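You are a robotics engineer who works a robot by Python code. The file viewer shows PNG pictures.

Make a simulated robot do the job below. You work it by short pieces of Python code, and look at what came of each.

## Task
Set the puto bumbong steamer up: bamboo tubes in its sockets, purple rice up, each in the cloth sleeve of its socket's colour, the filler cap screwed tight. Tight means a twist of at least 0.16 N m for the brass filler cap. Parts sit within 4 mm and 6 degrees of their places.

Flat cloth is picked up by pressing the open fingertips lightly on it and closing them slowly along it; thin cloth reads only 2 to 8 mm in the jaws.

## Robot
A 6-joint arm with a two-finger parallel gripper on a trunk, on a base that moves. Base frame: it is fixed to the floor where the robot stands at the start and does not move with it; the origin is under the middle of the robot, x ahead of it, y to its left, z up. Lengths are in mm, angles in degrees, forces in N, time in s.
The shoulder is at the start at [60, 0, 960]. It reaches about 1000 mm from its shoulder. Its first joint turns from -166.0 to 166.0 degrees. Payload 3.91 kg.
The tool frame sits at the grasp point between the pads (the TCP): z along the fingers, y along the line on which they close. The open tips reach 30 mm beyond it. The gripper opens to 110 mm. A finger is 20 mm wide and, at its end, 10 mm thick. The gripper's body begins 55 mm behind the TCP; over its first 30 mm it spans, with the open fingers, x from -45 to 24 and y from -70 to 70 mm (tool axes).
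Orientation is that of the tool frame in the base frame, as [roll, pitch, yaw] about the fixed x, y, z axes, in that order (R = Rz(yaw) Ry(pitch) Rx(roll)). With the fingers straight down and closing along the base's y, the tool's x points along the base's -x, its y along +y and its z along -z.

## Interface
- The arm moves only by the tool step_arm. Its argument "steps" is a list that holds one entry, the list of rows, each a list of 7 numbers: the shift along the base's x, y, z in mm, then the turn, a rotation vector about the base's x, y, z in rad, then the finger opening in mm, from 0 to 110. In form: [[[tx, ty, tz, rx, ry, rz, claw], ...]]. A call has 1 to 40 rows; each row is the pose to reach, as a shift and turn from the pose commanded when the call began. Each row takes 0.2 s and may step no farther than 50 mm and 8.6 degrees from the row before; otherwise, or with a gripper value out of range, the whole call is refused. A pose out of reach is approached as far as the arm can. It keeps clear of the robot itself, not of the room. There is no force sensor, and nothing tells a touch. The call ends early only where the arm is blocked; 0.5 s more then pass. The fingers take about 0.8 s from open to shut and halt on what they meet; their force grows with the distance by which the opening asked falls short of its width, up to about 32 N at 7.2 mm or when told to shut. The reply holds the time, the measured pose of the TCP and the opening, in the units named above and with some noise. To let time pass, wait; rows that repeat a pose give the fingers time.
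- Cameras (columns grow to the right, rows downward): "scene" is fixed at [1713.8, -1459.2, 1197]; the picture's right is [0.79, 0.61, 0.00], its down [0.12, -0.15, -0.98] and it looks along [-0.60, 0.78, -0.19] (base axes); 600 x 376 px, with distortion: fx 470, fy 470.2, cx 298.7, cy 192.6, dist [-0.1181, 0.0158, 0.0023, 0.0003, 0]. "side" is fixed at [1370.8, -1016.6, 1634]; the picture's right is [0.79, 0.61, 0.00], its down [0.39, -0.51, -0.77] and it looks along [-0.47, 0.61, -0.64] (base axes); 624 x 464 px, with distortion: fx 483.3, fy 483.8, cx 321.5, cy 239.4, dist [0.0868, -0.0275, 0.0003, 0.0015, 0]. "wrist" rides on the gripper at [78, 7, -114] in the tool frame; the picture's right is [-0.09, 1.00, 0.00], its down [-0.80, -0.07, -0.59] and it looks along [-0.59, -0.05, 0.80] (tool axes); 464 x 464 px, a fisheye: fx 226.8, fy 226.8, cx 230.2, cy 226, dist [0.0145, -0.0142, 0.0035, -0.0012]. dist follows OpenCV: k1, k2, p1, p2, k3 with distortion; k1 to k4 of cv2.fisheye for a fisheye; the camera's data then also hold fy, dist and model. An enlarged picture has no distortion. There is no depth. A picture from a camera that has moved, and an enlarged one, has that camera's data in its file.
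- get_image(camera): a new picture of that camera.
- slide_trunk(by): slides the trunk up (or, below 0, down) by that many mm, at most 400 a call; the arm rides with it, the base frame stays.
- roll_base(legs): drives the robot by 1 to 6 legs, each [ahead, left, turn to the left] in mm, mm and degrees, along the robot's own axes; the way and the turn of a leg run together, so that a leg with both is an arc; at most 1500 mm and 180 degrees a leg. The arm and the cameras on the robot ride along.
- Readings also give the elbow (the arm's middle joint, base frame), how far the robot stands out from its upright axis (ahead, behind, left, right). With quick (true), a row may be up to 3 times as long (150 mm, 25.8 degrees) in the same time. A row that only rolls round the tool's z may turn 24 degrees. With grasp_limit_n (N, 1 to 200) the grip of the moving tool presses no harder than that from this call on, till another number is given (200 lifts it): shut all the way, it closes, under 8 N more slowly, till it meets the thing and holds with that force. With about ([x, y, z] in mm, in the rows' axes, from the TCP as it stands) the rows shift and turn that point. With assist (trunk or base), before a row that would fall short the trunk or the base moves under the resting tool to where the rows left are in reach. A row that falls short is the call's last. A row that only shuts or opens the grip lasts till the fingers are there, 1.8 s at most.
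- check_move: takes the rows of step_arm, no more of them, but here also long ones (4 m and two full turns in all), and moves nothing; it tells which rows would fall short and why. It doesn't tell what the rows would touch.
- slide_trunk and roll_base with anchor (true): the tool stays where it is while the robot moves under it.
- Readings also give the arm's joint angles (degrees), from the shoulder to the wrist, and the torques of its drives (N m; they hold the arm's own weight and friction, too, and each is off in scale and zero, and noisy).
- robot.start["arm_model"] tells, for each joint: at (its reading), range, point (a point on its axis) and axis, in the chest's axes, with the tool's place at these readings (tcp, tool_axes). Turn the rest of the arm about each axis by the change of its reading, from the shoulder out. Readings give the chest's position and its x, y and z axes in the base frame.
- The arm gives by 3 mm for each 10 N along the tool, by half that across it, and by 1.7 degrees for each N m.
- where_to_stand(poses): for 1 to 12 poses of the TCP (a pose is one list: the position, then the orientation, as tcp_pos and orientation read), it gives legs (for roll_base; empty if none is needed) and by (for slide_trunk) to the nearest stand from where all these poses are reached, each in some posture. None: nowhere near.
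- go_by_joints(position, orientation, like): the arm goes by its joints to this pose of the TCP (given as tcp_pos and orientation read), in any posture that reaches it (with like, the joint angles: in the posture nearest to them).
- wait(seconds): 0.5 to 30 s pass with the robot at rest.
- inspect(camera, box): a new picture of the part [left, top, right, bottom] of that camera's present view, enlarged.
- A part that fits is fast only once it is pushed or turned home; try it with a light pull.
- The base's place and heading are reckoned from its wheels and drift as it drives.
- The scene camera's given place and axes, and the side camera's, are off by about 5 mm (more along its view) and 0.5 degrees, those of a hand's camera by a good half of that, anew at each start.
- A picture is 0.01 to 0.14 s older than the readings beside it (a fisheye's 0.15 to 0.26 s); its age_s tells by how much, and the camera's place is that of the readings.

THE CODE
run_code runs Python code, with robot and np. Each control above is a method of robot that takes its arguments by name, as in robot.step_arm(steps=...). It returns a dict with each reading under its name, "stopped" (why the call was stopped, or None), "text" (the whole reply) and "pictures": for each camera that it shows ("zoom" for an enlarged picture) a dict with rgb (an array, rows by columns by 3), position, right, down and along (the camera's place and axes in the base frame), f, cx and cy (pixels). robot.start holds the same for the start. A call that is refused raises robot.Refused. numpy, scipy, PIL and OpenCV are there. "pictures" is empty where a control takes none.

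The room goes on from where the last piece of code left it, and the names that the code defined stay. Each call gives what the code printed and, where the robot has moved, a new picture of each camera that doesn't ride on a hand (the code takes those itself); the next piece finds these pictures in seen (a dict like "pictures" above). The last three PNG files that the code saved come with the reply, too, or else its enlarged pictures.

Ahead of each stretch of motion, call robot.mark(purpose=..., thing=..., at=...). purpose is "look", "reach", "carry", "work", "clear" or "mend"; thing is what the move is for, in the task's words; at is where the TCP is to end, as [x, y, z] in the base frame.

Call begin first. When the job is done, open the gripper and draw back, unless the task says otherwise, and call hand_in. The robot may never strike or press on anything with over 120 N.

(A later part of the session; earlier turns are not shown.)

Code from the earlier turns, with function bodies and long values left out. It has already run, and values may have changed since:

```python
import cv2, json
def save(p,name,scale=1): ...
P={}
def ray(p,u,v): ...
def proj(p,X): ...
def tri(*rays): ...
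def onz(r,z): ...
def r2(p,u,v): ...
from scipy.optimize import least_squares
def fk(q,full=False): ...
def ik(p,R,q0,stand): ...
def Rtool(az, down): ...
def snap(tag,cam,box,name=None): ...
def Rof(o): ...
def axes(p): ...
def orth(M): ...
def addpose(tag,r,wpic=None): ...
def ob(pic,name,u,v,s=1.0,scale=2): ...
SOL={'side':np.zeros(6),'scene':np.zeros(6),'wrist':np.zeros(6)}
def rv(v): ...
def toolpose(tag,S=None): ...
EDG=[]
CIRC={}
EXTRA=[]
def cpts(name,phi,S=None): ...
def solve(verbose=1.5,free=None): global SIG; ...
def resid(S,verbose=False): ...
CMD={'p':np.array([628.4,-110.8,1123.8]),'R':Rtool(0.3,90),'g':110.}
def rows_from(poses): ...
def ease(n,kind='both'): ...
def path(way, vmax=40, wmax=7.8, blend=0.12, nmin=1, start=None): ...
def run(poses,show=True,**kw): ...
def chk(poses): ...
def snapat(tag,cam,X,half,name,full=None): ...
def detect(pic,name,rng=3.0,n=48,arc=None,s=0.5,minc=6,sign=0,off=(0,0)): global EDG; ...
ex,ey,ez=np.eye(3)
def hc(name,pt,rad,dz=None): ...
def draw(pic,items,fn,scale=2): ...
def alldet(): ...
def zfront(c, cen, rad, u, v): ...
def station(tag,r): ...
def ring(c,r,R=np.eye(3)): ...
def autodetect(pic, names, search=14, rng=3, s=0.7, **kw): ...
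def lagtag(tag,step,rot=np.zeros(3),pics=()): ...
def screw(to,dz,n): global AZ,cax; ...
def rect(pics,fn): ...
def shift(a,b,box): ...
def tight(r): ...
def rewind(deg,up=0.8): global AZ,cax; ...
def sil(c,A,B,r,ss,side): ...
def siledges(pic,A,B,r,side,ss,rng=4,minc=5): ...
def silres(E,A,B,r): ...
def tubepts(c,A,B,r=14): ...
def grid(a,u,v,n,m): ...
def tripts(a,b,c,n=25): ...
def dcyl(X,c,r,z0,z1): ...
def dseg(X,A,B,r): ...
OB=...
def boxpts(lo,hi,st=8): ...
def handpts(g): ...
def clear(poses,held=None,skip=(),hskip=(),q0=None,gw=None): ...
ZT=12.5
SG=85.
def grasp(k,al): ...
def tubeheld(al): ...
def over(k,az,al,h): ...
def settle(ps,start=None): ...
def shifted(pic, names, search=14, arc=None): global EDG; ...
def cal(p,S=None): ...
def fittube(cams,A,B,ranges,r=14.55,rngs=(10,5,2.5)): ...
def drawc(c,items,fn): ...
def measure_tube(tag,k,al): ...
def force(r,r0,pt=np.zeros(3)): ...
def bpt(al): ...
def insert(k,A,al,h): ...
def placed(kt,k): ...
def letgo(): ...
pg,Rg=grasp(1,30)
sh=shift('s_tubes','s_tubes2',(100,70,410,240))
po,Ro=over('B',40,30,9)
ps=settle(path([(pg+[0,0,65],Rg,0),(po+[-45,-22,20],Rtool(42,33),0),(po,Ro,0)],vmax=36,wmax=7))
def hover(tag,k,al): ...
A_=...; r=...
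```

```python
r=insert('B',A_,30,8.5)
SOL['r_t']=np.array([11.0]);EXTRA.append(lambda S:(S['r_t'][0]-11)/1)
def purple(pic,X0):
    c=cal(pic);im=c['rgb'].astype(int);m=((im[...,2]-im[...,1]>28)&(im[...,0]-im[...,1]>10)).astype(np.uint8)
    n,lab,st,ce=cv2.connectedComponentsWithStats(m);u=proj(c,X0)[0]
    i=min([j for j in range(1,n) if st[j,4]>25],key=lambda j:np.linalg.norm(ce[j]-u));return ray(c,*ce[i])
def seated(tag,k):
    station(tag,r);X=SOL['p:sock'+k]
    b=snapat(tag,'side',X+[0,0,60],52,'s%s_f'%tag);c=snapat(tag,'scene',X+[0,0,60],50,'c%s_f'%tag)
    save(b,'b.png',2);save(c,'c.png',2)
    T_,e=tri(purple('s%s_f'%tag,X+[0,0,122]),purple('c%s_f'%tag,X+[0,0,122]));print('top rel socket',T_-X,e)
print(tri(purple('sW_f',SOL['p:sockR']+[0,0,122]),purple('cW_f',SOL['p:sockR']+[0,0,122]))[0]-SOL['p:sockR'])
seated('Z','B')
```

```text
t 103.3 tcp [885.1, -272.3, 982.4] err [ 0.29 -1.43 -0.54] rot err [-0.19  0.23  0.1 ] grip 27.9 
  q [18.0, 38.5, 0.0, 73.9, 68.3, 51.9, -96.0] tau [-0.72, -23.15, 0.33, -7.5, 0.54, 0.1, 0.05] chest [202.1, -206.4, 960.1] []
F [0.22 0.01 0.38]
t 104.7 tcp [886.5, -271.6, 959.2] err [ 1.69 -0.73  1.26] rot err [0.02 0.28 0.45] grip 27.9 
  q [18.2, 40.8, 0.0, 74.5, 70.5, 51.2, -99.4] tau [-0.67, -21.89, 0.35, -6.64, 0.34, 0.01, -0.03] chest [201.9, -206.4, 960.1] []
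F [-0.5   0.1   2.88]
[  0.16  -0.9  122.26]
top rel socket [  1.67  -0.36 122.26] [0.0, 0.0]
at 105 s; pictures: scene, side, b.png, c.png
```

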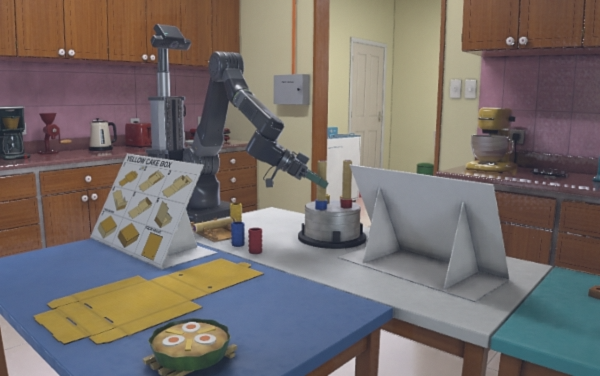

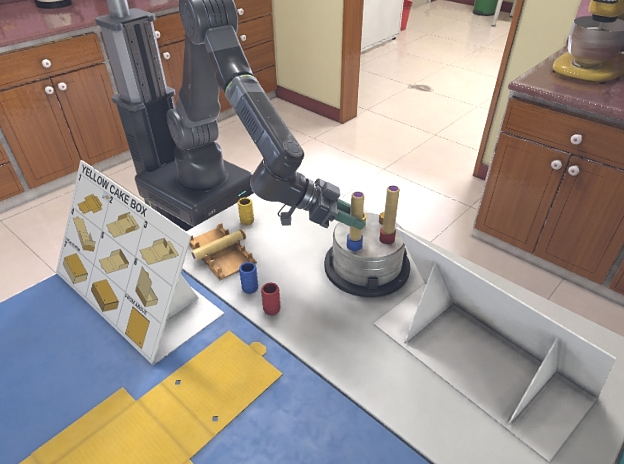

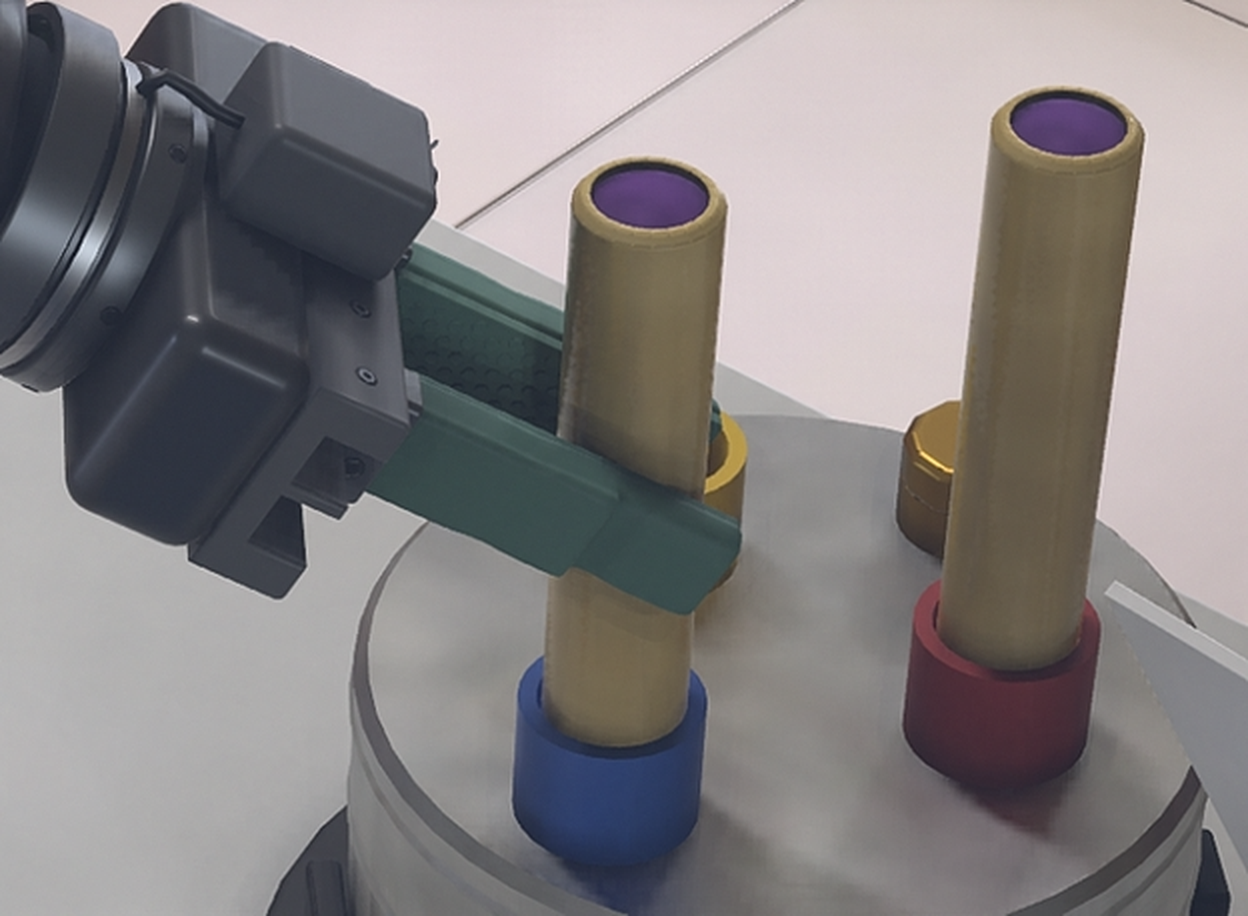

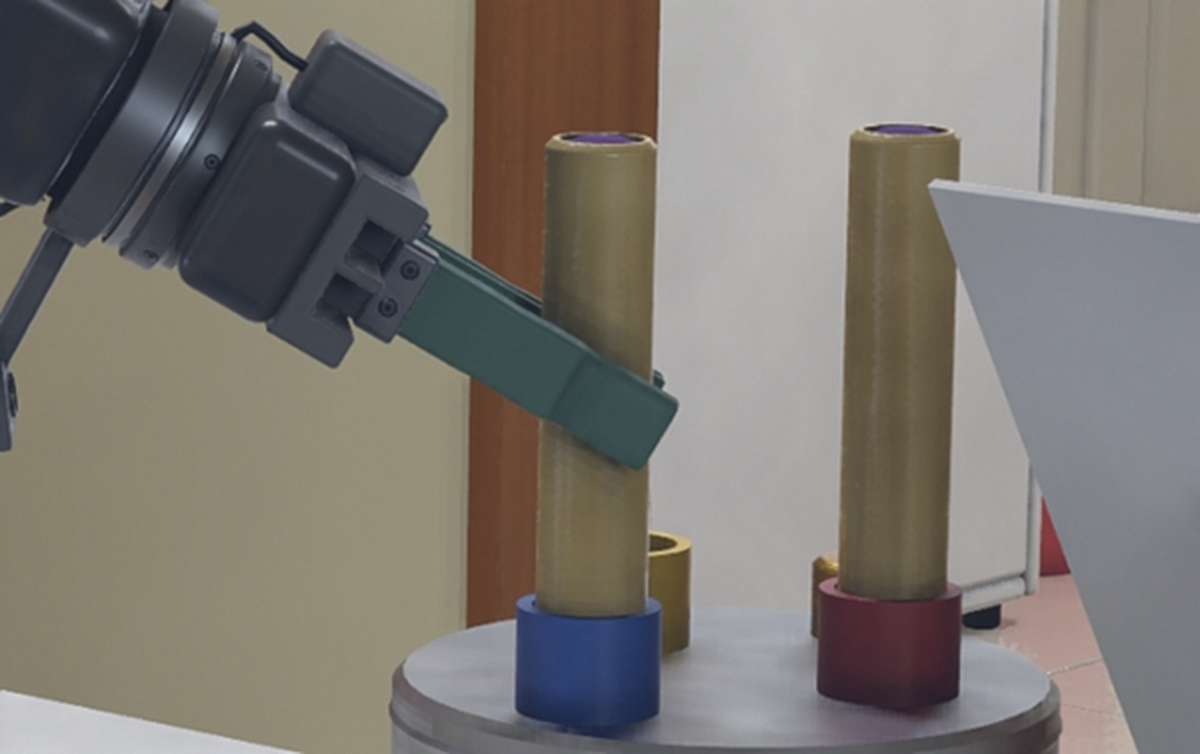

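```python
placed(1,'B');r=letgo()
OFF=np.array([1.3,-0.8,-0.2])
pg,Rg=grasp(2,20)
ps=settle(path([((690,-350,935),Rtool(-25,75),46),(pg-Rg[:,2]*25+[5,8,65],Rtool(-102,107),46),(pg-Rg[:,2]*12+[0,0,25],Rg,46),(pg,Rg,46)]))
q=clear(ps)
OFF2=OFF;OFF=np.array([0.3,-0.8,0.0])
po,Ro=over('Y',-45,20,9)
ps_c=settle(path([(pg+[0,5,62],Rg,0),((640,-280,950),Rtool(-72,62),0),(po+[-50,-5,18],Rtool(-46,23),0),(po,Ro,0)],vmax=36,wmax=7,start=(pg,Rg,0)))
q=clear(ps_c,tubeheld(20),skip=['tube2'],gw=29,q0=q)
q=clear([(po,Ro,0),(po-[0,0,38],Ro,46)],q0=q,gw=46)
```

```text
n 5 hand {'sockB': (38.7, 0), 'upB': (7.9, 0)} held {}
  q min [  18.   38.    0.   75.   70.   51. -102.] max [  23.   41.    0.   79.   71.   55. -100.] step [2. 1. 0. 1. 0. 1. 1.] end [  23.   38.    0.   79.   70.   55. -102.]
t 106.6 tcp [847.6, -303.5, 970.8] err [-0.44 -1.78  0.86] rot err [0.03 0.28 0.05] grip 45.9 
  q [22.9, 37.5, 0.0, 78.3, 69.9, 55.0, -101.7] tau [-0.62, -21.7, 0.41, -7.4, 0.4, 0.3, 0.05] chest [201.9, -206.5, 960.1] []
n 33 hand {'table': (8.7, 32), 'cake': (33.5, 28), 'tube2': (7.0, 29), 'upB': (22.6, 0)} held {}
  q min [   9.   23.    0.   79.   -5.   31. -101.] max [ 38.  39.   0. 104.  70.  59.  56.] step [ 3.  3.  0.  3. 11.  4. 16.] end [ 38.  39.   0. 104.  25.  48.  49.]
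n 27 hand {'table': (14.2, 0), 'cake': (37.8, 1)} held {'table': (19.7, 0), 'steamer': (37.0, 26), 'cap': (42.4, 26), 'sockY': (9.0, 26)}
  q min [-21.  18.   0. 101. -96.  44.  49.] max [ 38.  38.   0. 114.  25.  58. 136.] step [6. 3. 0. 2. 8. 3. 8.] end [-19.  38.   0. 101. -96.  58. 136.]
n 2 hand {'sockY': (41.2, 1), 'upR': (40.8, 1)} held {}
  q min [ -19.   38.    0.  101. -100.   58.  136.] max [-18.  42.   0. 102. -96.  58. 142.] step [0. 4. 0. 1. 4. 0. 6.] end [ -18.   42.    0.  102. -100.   58.  142.]
at 107 s; pictures: scene, side
```

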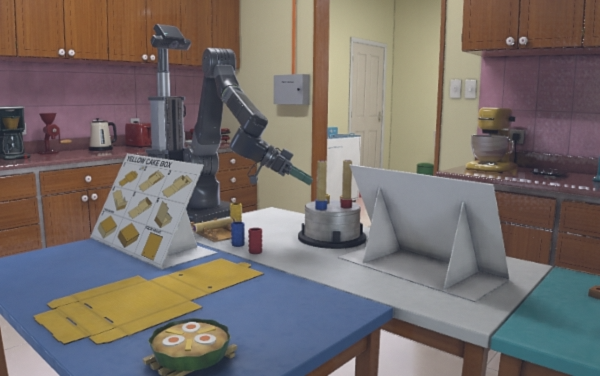

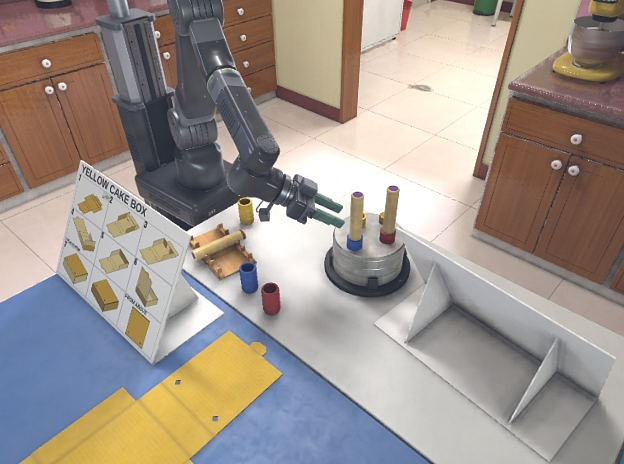

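```python
snap('0','side',[180,205,280,285],'s_tubes3')
sh=shift('s_tubes','s_tubes3',(85,245,135,325));print('tube shift px',sh)
robot.mark(purpose='reach',thing='bamboo tube',at=[round(float(v)) for v in pg])
if np.abs(sh).max()<3:
    r=run(ps)
    station('a',r)
    a=snapat('a','wrist',pg+[0,15,-10],110,'wa_f')
    b=snapat('a','side',pg,52,'sa_f')
    save(a,'a.png',2);save(b,'b.png',2)
```

```text
tube shift px [-0.8  -1.26]
t 113.4 tcp [553.0, -419.2, 799.8] err [ 0.68 -0.58  0.  ] rot err [0.22 0.04 0.04] grip 45.9 
  q [37.4, 39.0, 0.0, 103.5, 25.1, 48.5, 48.6] tau [-1.02, -18.89, 0.32, -3.73, -0.23, 0.19, 0.07] chest [201.8, -206.1, 959.8] []
at 113 s; pictures: scene, side, a.png, b.png
```

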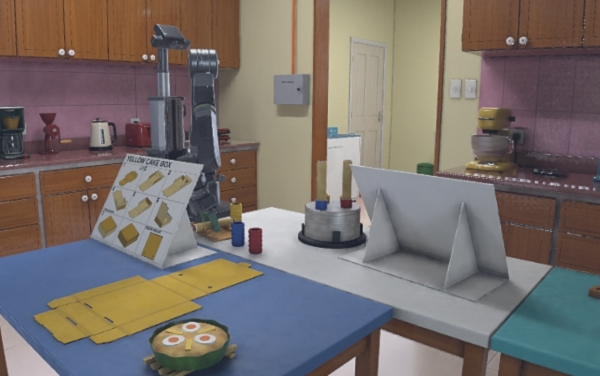

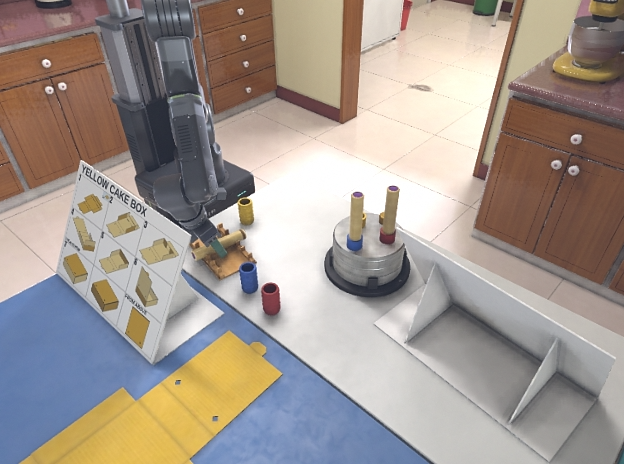

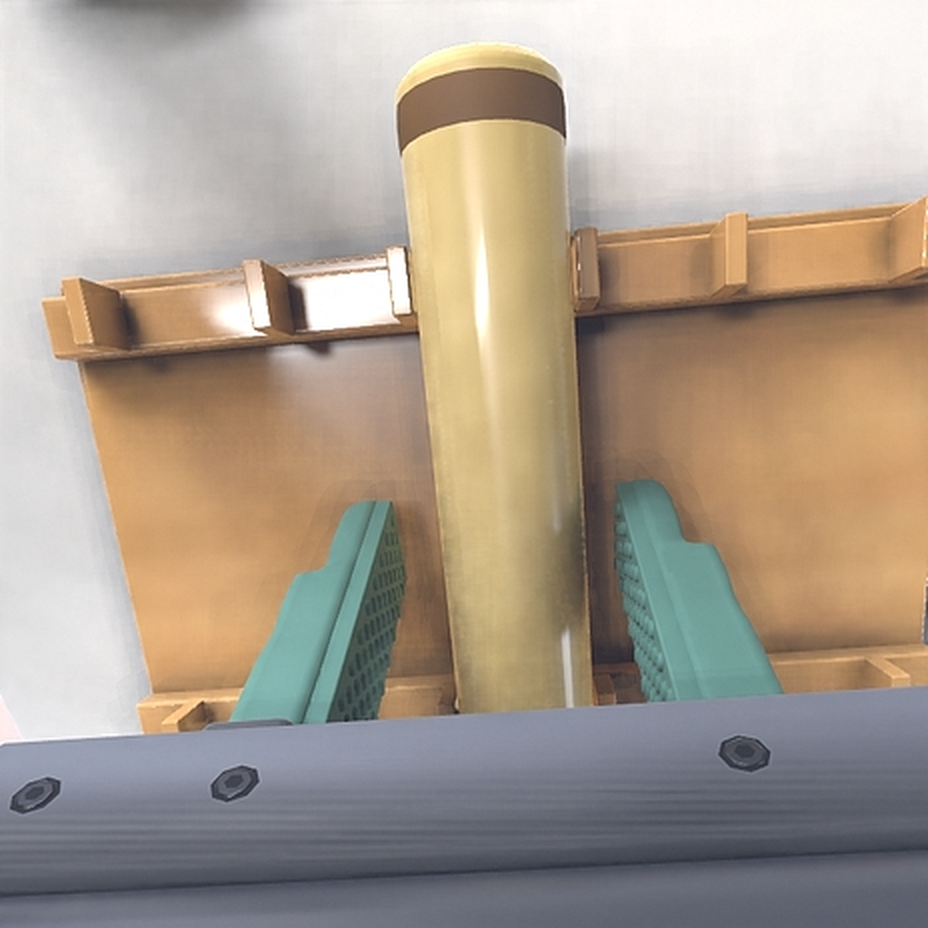

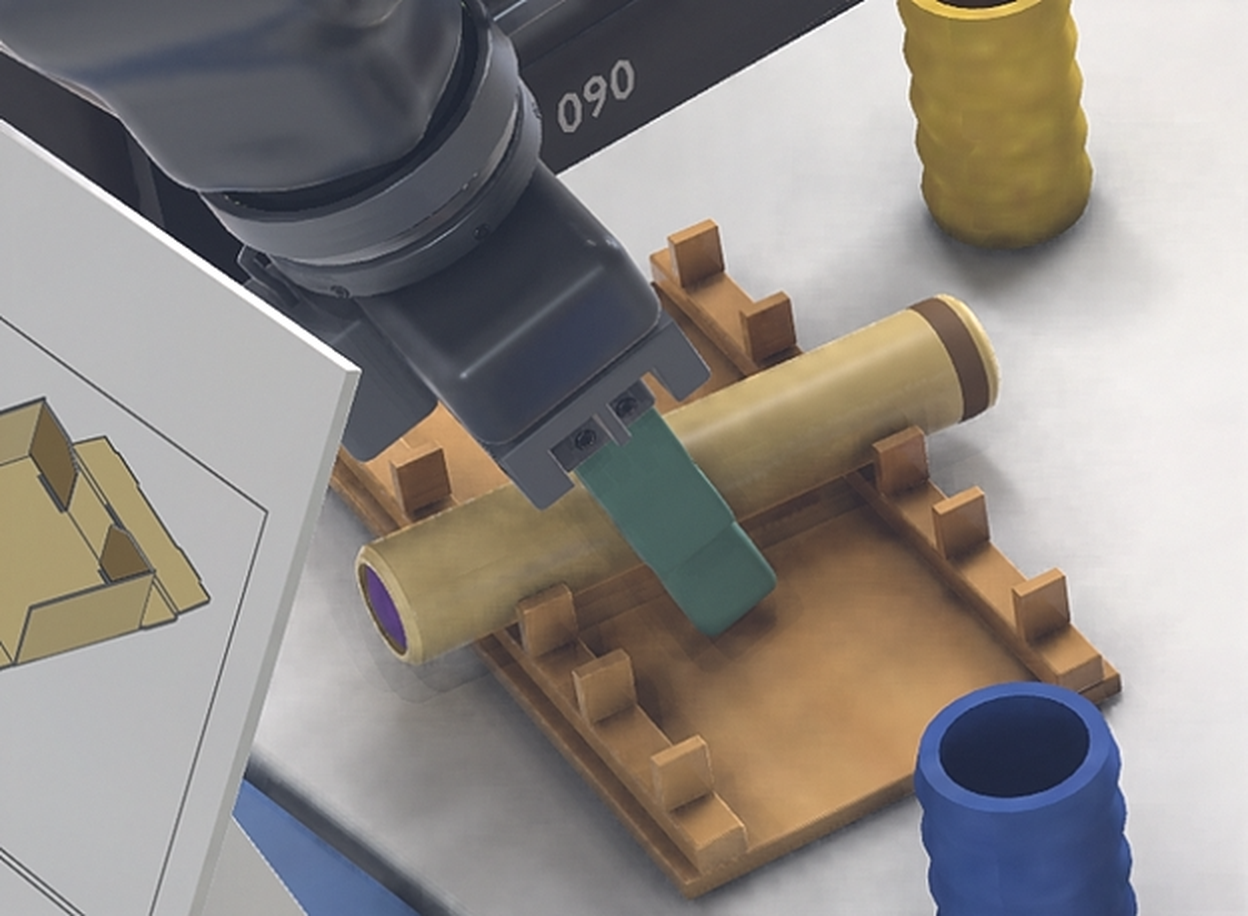

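```python
r=run([(CMD['p'],CMD['R'],0.)])
robot.mark(purpose='carry',thing='bamboo tube',at=[round(float(v)) for v in po-[0,0,37]])
if 26<r['grip_width']<31:
    r=run(ps_c)
    tag='b';station(tag,r);X=SOL['p:sockY']
    a=snapat(tag,'wrist',X+[0,0,25],75,'wb_f');b=snapat(tag,'side',X+[0,0,75],55,'sb_f');c=snapat(tag,'scene',X+[0,0,80],50,'cb_f')
    save(a,'a.png',2);save(b,'b.png',2);save(c,'c.png',2)
```

```text
t 114.3 tcp [553.1, -419.0, 799.9] err [ 0.78 -0.38  0.1 ] rot err [ 0.31  0.02 -0.06] grip 27.7 
  q [37.4, 39.0, 0.0, 103.5, 25.0, 48.6, 48.7] tau [-0.64, -18.91, 0.34, -3.65, -0.29, 0.31, 0.02] chest [201.8, -206.0, 959.8] []
t 120.2 tcp [845.5, -180.2, 994.7] err [1.45 0.48 0.45] rot err [ 0.12  0.17 -0.09] grip 27.7 
  q [-18.5, 38.3, 0.0, 100.9, -96.1, 57.7, 136.2] tau [-0.6, -20.88, 0.4, -5.96, -0.57, 0.87, 0.01] chest [201.7, -204.4, 960.1] []
at 120 s; pictures: scene, side, a.png, b.png, c.png
```

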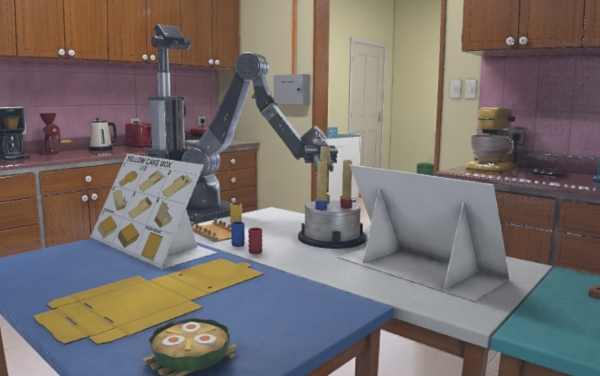

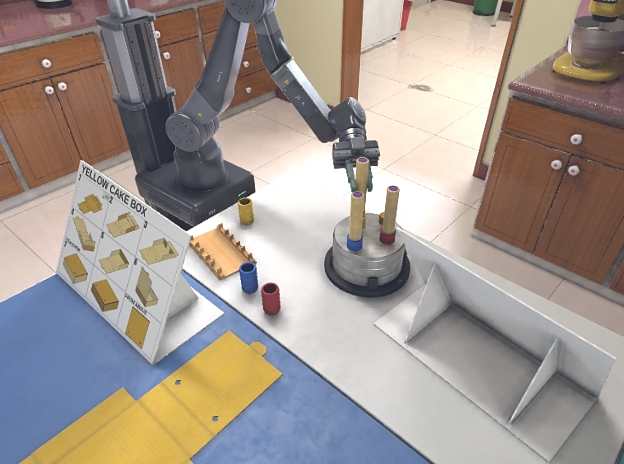

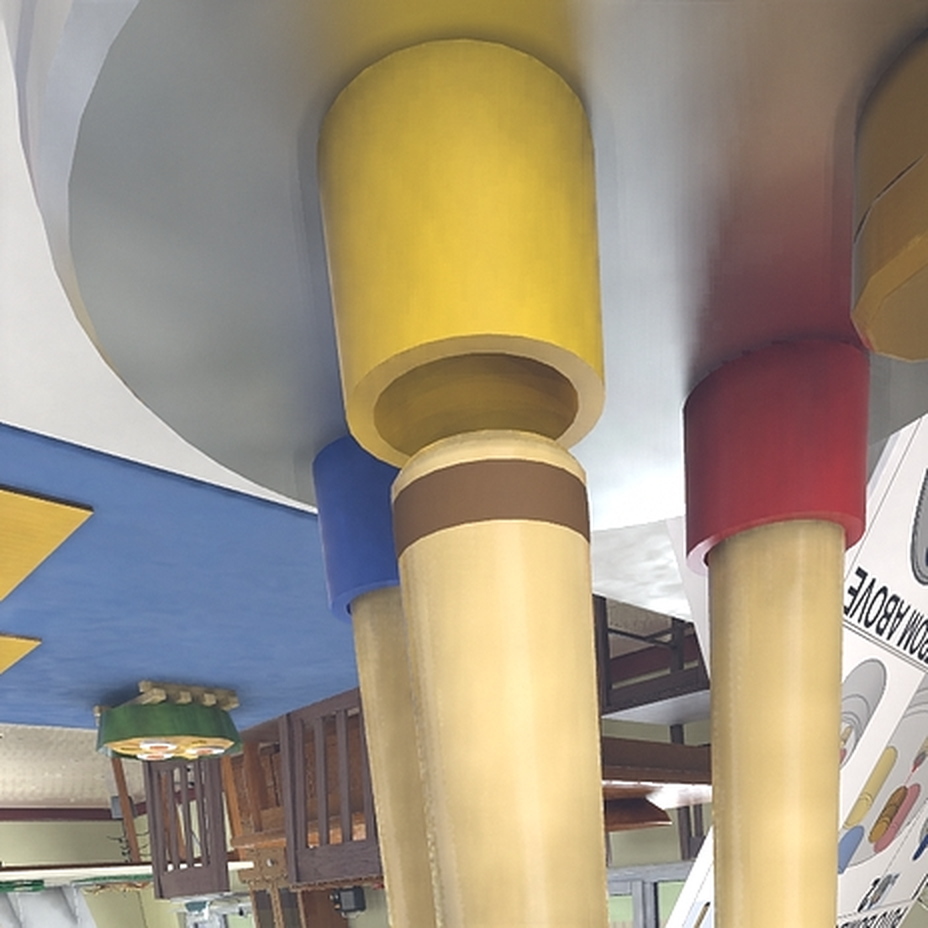

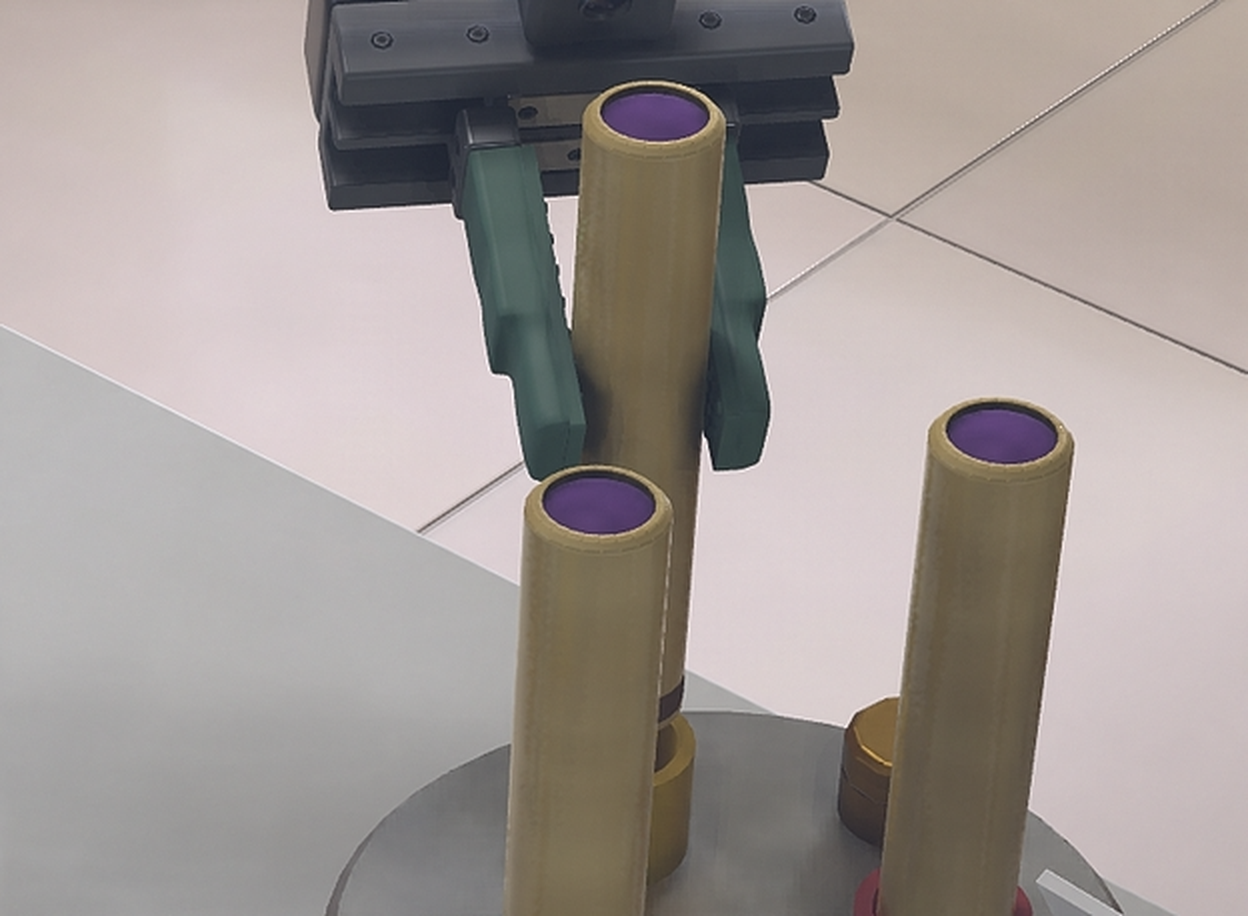

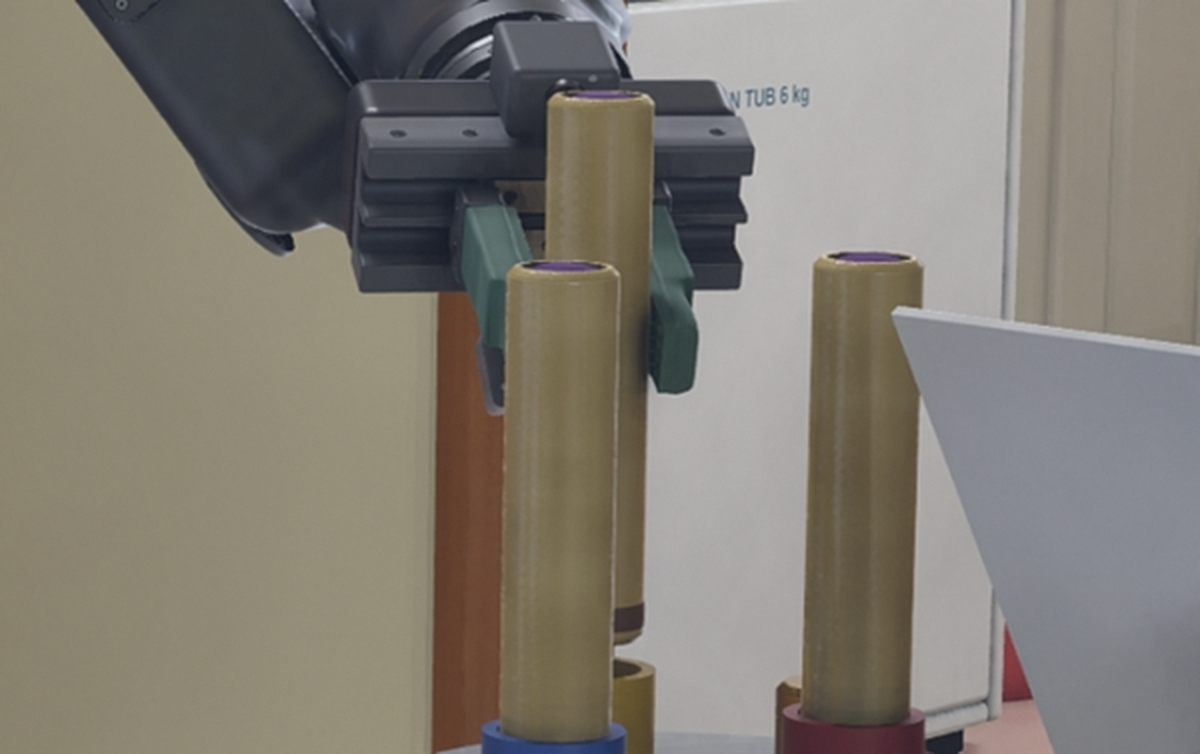

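```python
def circedges(c,cen,r,rng=2.5,sign=0,n=48,arc=None,minc=6):
    global EDG
    CIRC['_']=lambda S:(np.array(cen,float),ex,ey,r);P['_']=dict(c,done=True,cam='x')
    keep=list(EDG);globals()['_c0']=cal
    try:
        globals()['cal']=lambda p,S=None:c
        detect('_','_',rng=rng,sign=sign,n=n,arc=arc,minc=minc)
    finally: globals()['cal']=_c0
    E=[e for e in EDG if e[0]=='_'];EDG=keep
    return (c,)+E[0][2:5] if E else None
def circres(E,cen,r):
    return np.concatenate([((proj(c,cen+r*np.stack([np.cos(ph_),np.sin(ph_),0*ph_],1))-uv)*nn).sum(1) for c,ph_,uv,nn in E])
def fitcirc(cams,cen,r,sign=1,rngs=(2.5,1.5),fixz=False):
    cen=np.array(cen,float)
    for rng in rngs:
        E=[e for e in (circedges(c,cen,r,rng,sign) for c in cams) if e]
        s=least_squares(lambda x:np.r_[circres(E,cen+x[:3],r+x[3]),x[2]*(100 if fixz else 0)],np.zeros(4),loss='cauchy',f_scale=0.4);cen=cen+s.x[:3];r+=s.x[3]
    return cen,r,np.median(abs(s.fun))
cs2,cc2=cal('sb_f'),cal('cb_f')
for nm,u1,u2 in(('Y',(654,113),(601,94)),('B',(598,502),(563,266)),('R',(1002,432),(868,257))):
    X0_=tri(r2(cs2,*u1),r2(cc2,*u2))[0];Xt,rr_,m=fitcirc([cs2,cc2],X0_,11.0);print(nm,X0_-SOL['p:sock'+nm],Xt-SOL['p:sock'+nm],rr_,m)
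    if nm=='Y': TopY=Xt
cw_=shifted('wb_f',['siY','soY'],search=22);cw_['done']=True;print(cw_['shift'])
t,R=toolpose('b');b=R@[np.cos(np.radians(20)),0,np.sin(np.radians(20))];print('hand-based bottom',t+R[:,2]*ZT+b*SG-SOL['p:sockY'],'tilt',np.degrees(-b[:2]))
A=TopY+b*150;B=TopY.copy()
for rng in(8,3):
    E=[siledges(cw_,A,B,14.55,sd_,np.linspace(5,60,28),rng=rng,minc=4) for sd_ in(1,-1)]
    s=least_squares(lambda x:np.r_[silres(E,A+[x[0],x[1],0],B,14.55),(A[:2]+x-(TopY+b*150)[:2])@[.707,-.707]*30],np.zeros(2),loss='cauchy',f_scale=0.5)
    A=A+[s.x[0],s.x[1],0]
print('top-based',TopY+b*150-SOL['p:sockY'],'with wrist',A-SOL['p:sockY'],[np.median(silres([e],A,B,14.55)) for e in E])
A_=A
draw(cw_,['siY','soY',tubepts(cw_,A,B,14.55)],'a.png');draw(dict(cs2,done=True),['siY','soY',tubepts(cs2,A,B,14.55)],'b.png');draw(dict(cc2,done=True),['siY','soY',tubepts(cc2,A,B,14.55)],'c.png')
```

```text
Y [ -0.49   1.08 158.83] [ -0.77   1.51 158.62] 11.12380891675299 0.1245032997082464
B [  0.33  -0.17 122.09] [  0.26   0.02 122.11] 11.112028545508258 0.15464375576176181
R [ -0.22   0.7  122.05] [ -0.13   0.54 122.22] 11.150346266106315 0.0851355950159197
[3.35 6.84]
hand-based bottom [0.88 1.45 9.41] tilt [ 0.17 -0.12]
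top-based [-1.2   1.82  8.62] with wrist [-0.94  2.08  8.62] [np.float64(-0.8926893699124245), np.float64(0.47326461335280967)]
at 120 s; pictures: a.png, b.png, c.png
```

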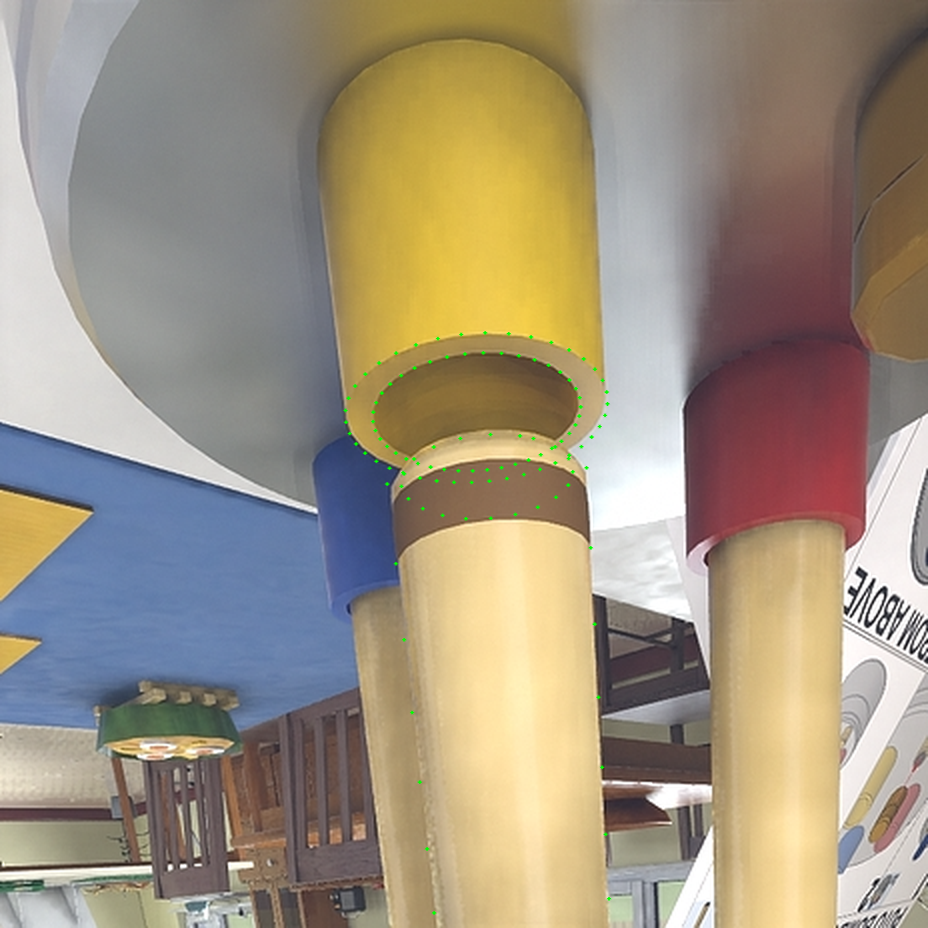

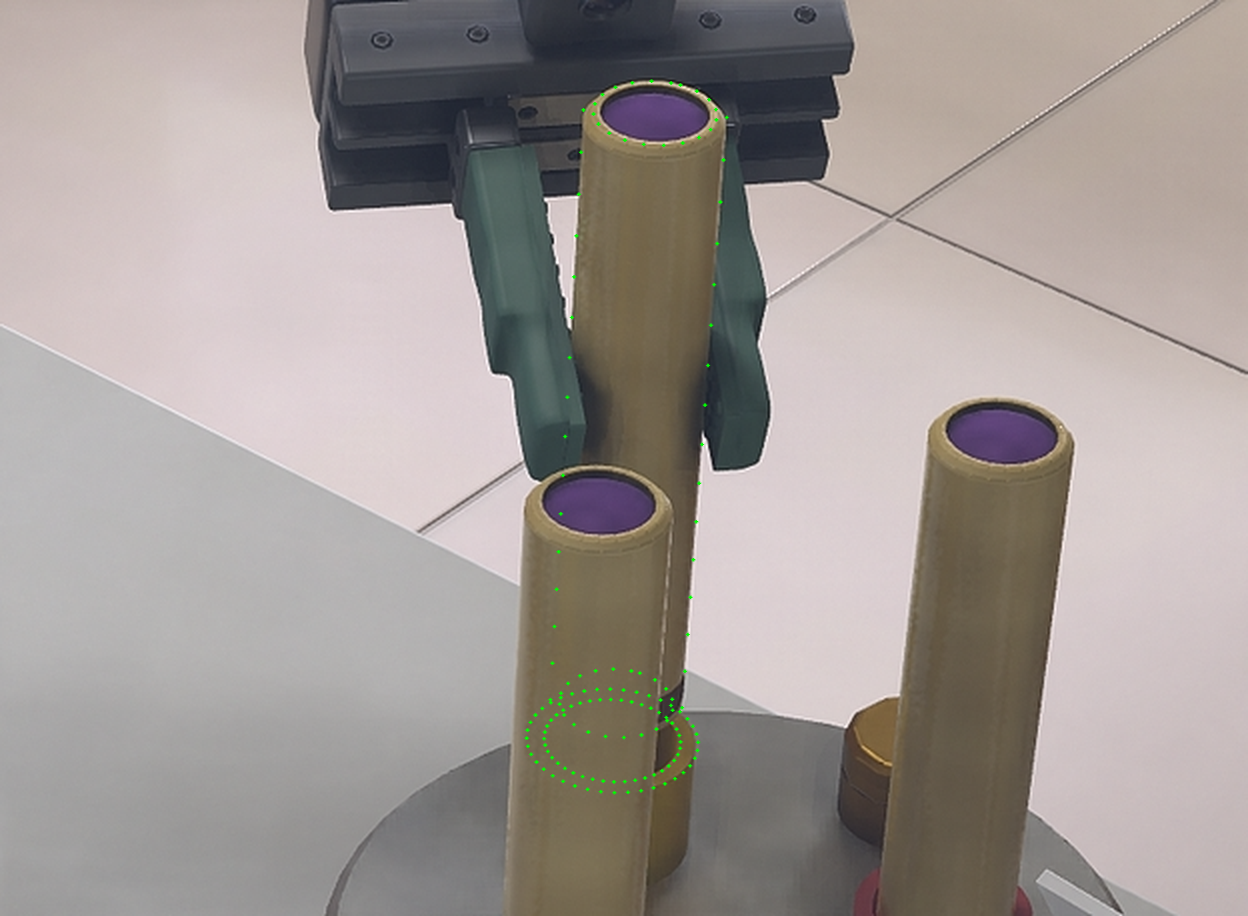

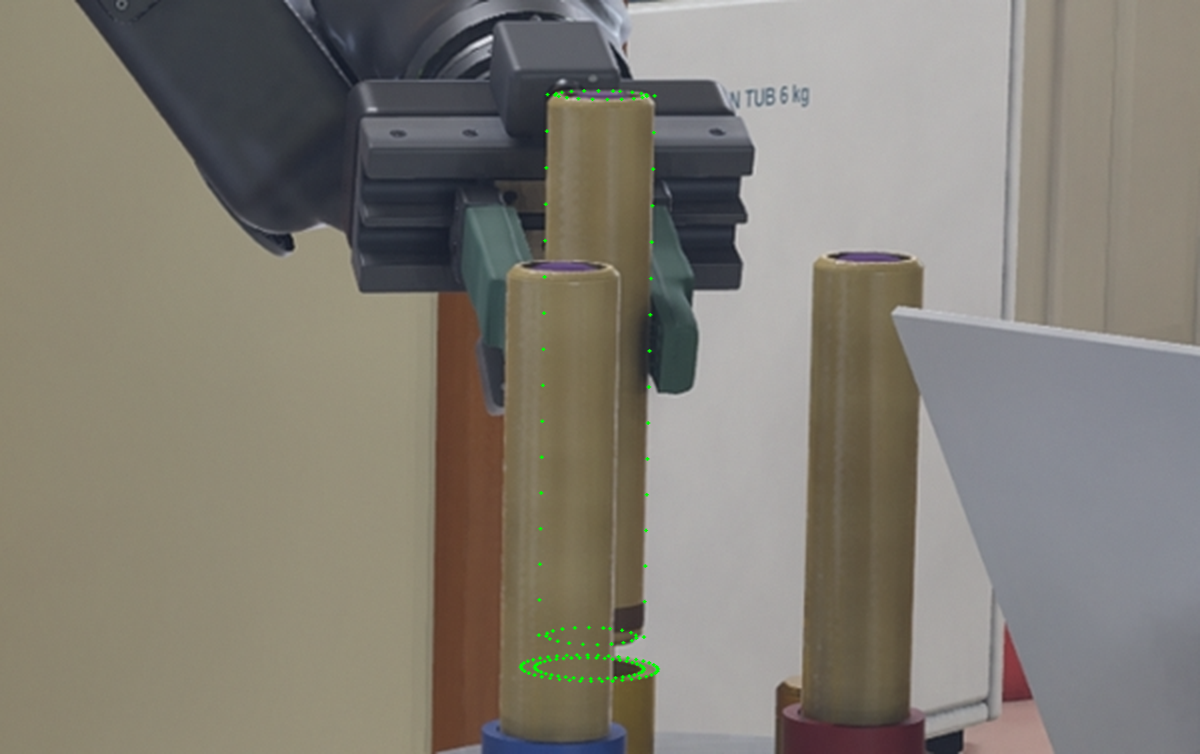

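```python
A_=SOL['p:sockY']+[-0.65,1.8,8.6]
r=insert('Y',A_,20,8.6)
station('c',r);X=SOL['p:sockY']
a=snapat('c','wrist',X+[0,0,15],75,'wc_f');b=snapat('c','side',X+[20,-20,70],55,'sc_f');c=snapat('c','scene',X+[20,-10,65],50,'cc_f')
cs2,cc2=cal('sc_f'),cal('cc_f')
X0_=tri(purple('sc_f',X+[0,0,122]),purple('cc_f',X+[0,0,122]))[0];print(X0_-X,fitcirc([cs2,cc2],X0_,11.1)[0]-X)
save(a,'a.png',2);save(b,'b.png',2);save(c,'c.png',2)
```

```text
t 121.6 tcp [845.9, -184.3, 980.6] err [ 1.2  -1.82 -0.55] rot err [ 0.12  0.17 -0.09] grip 27.7 
  q [-18.0, 39.7, 0.0, 101.4, -97.7, 57.6, 138.5] tau [-0.42, -22.05, 0.46, -5.85, -0.46, 0.83, -0.03] chest [201.8, -204.4, 960.1] []
F [ 0.89 -0.18 -0.58]
t 123.0 tcp [844.4, -182.7, 957.6] err [-0.3  -0.22  1.45] rot err [0.19 0.09 0.09] grip 27.7 
  q [-17.6, 42.0, 0.0, 102.1, -100.0, 58.0, 142.3] tau [0.11, -19.02, 0.4, -4.0, -0.07, 0.49, 0.04] chest [201.6, -204.3, 960.2] []
F [-0.47  0.99  4.43]
[  0.22  -2.48 122.53] [ -0.5   -1.2  122.48]
at 123 s; pictures: scene, side, a.png, b.png, c.png
```

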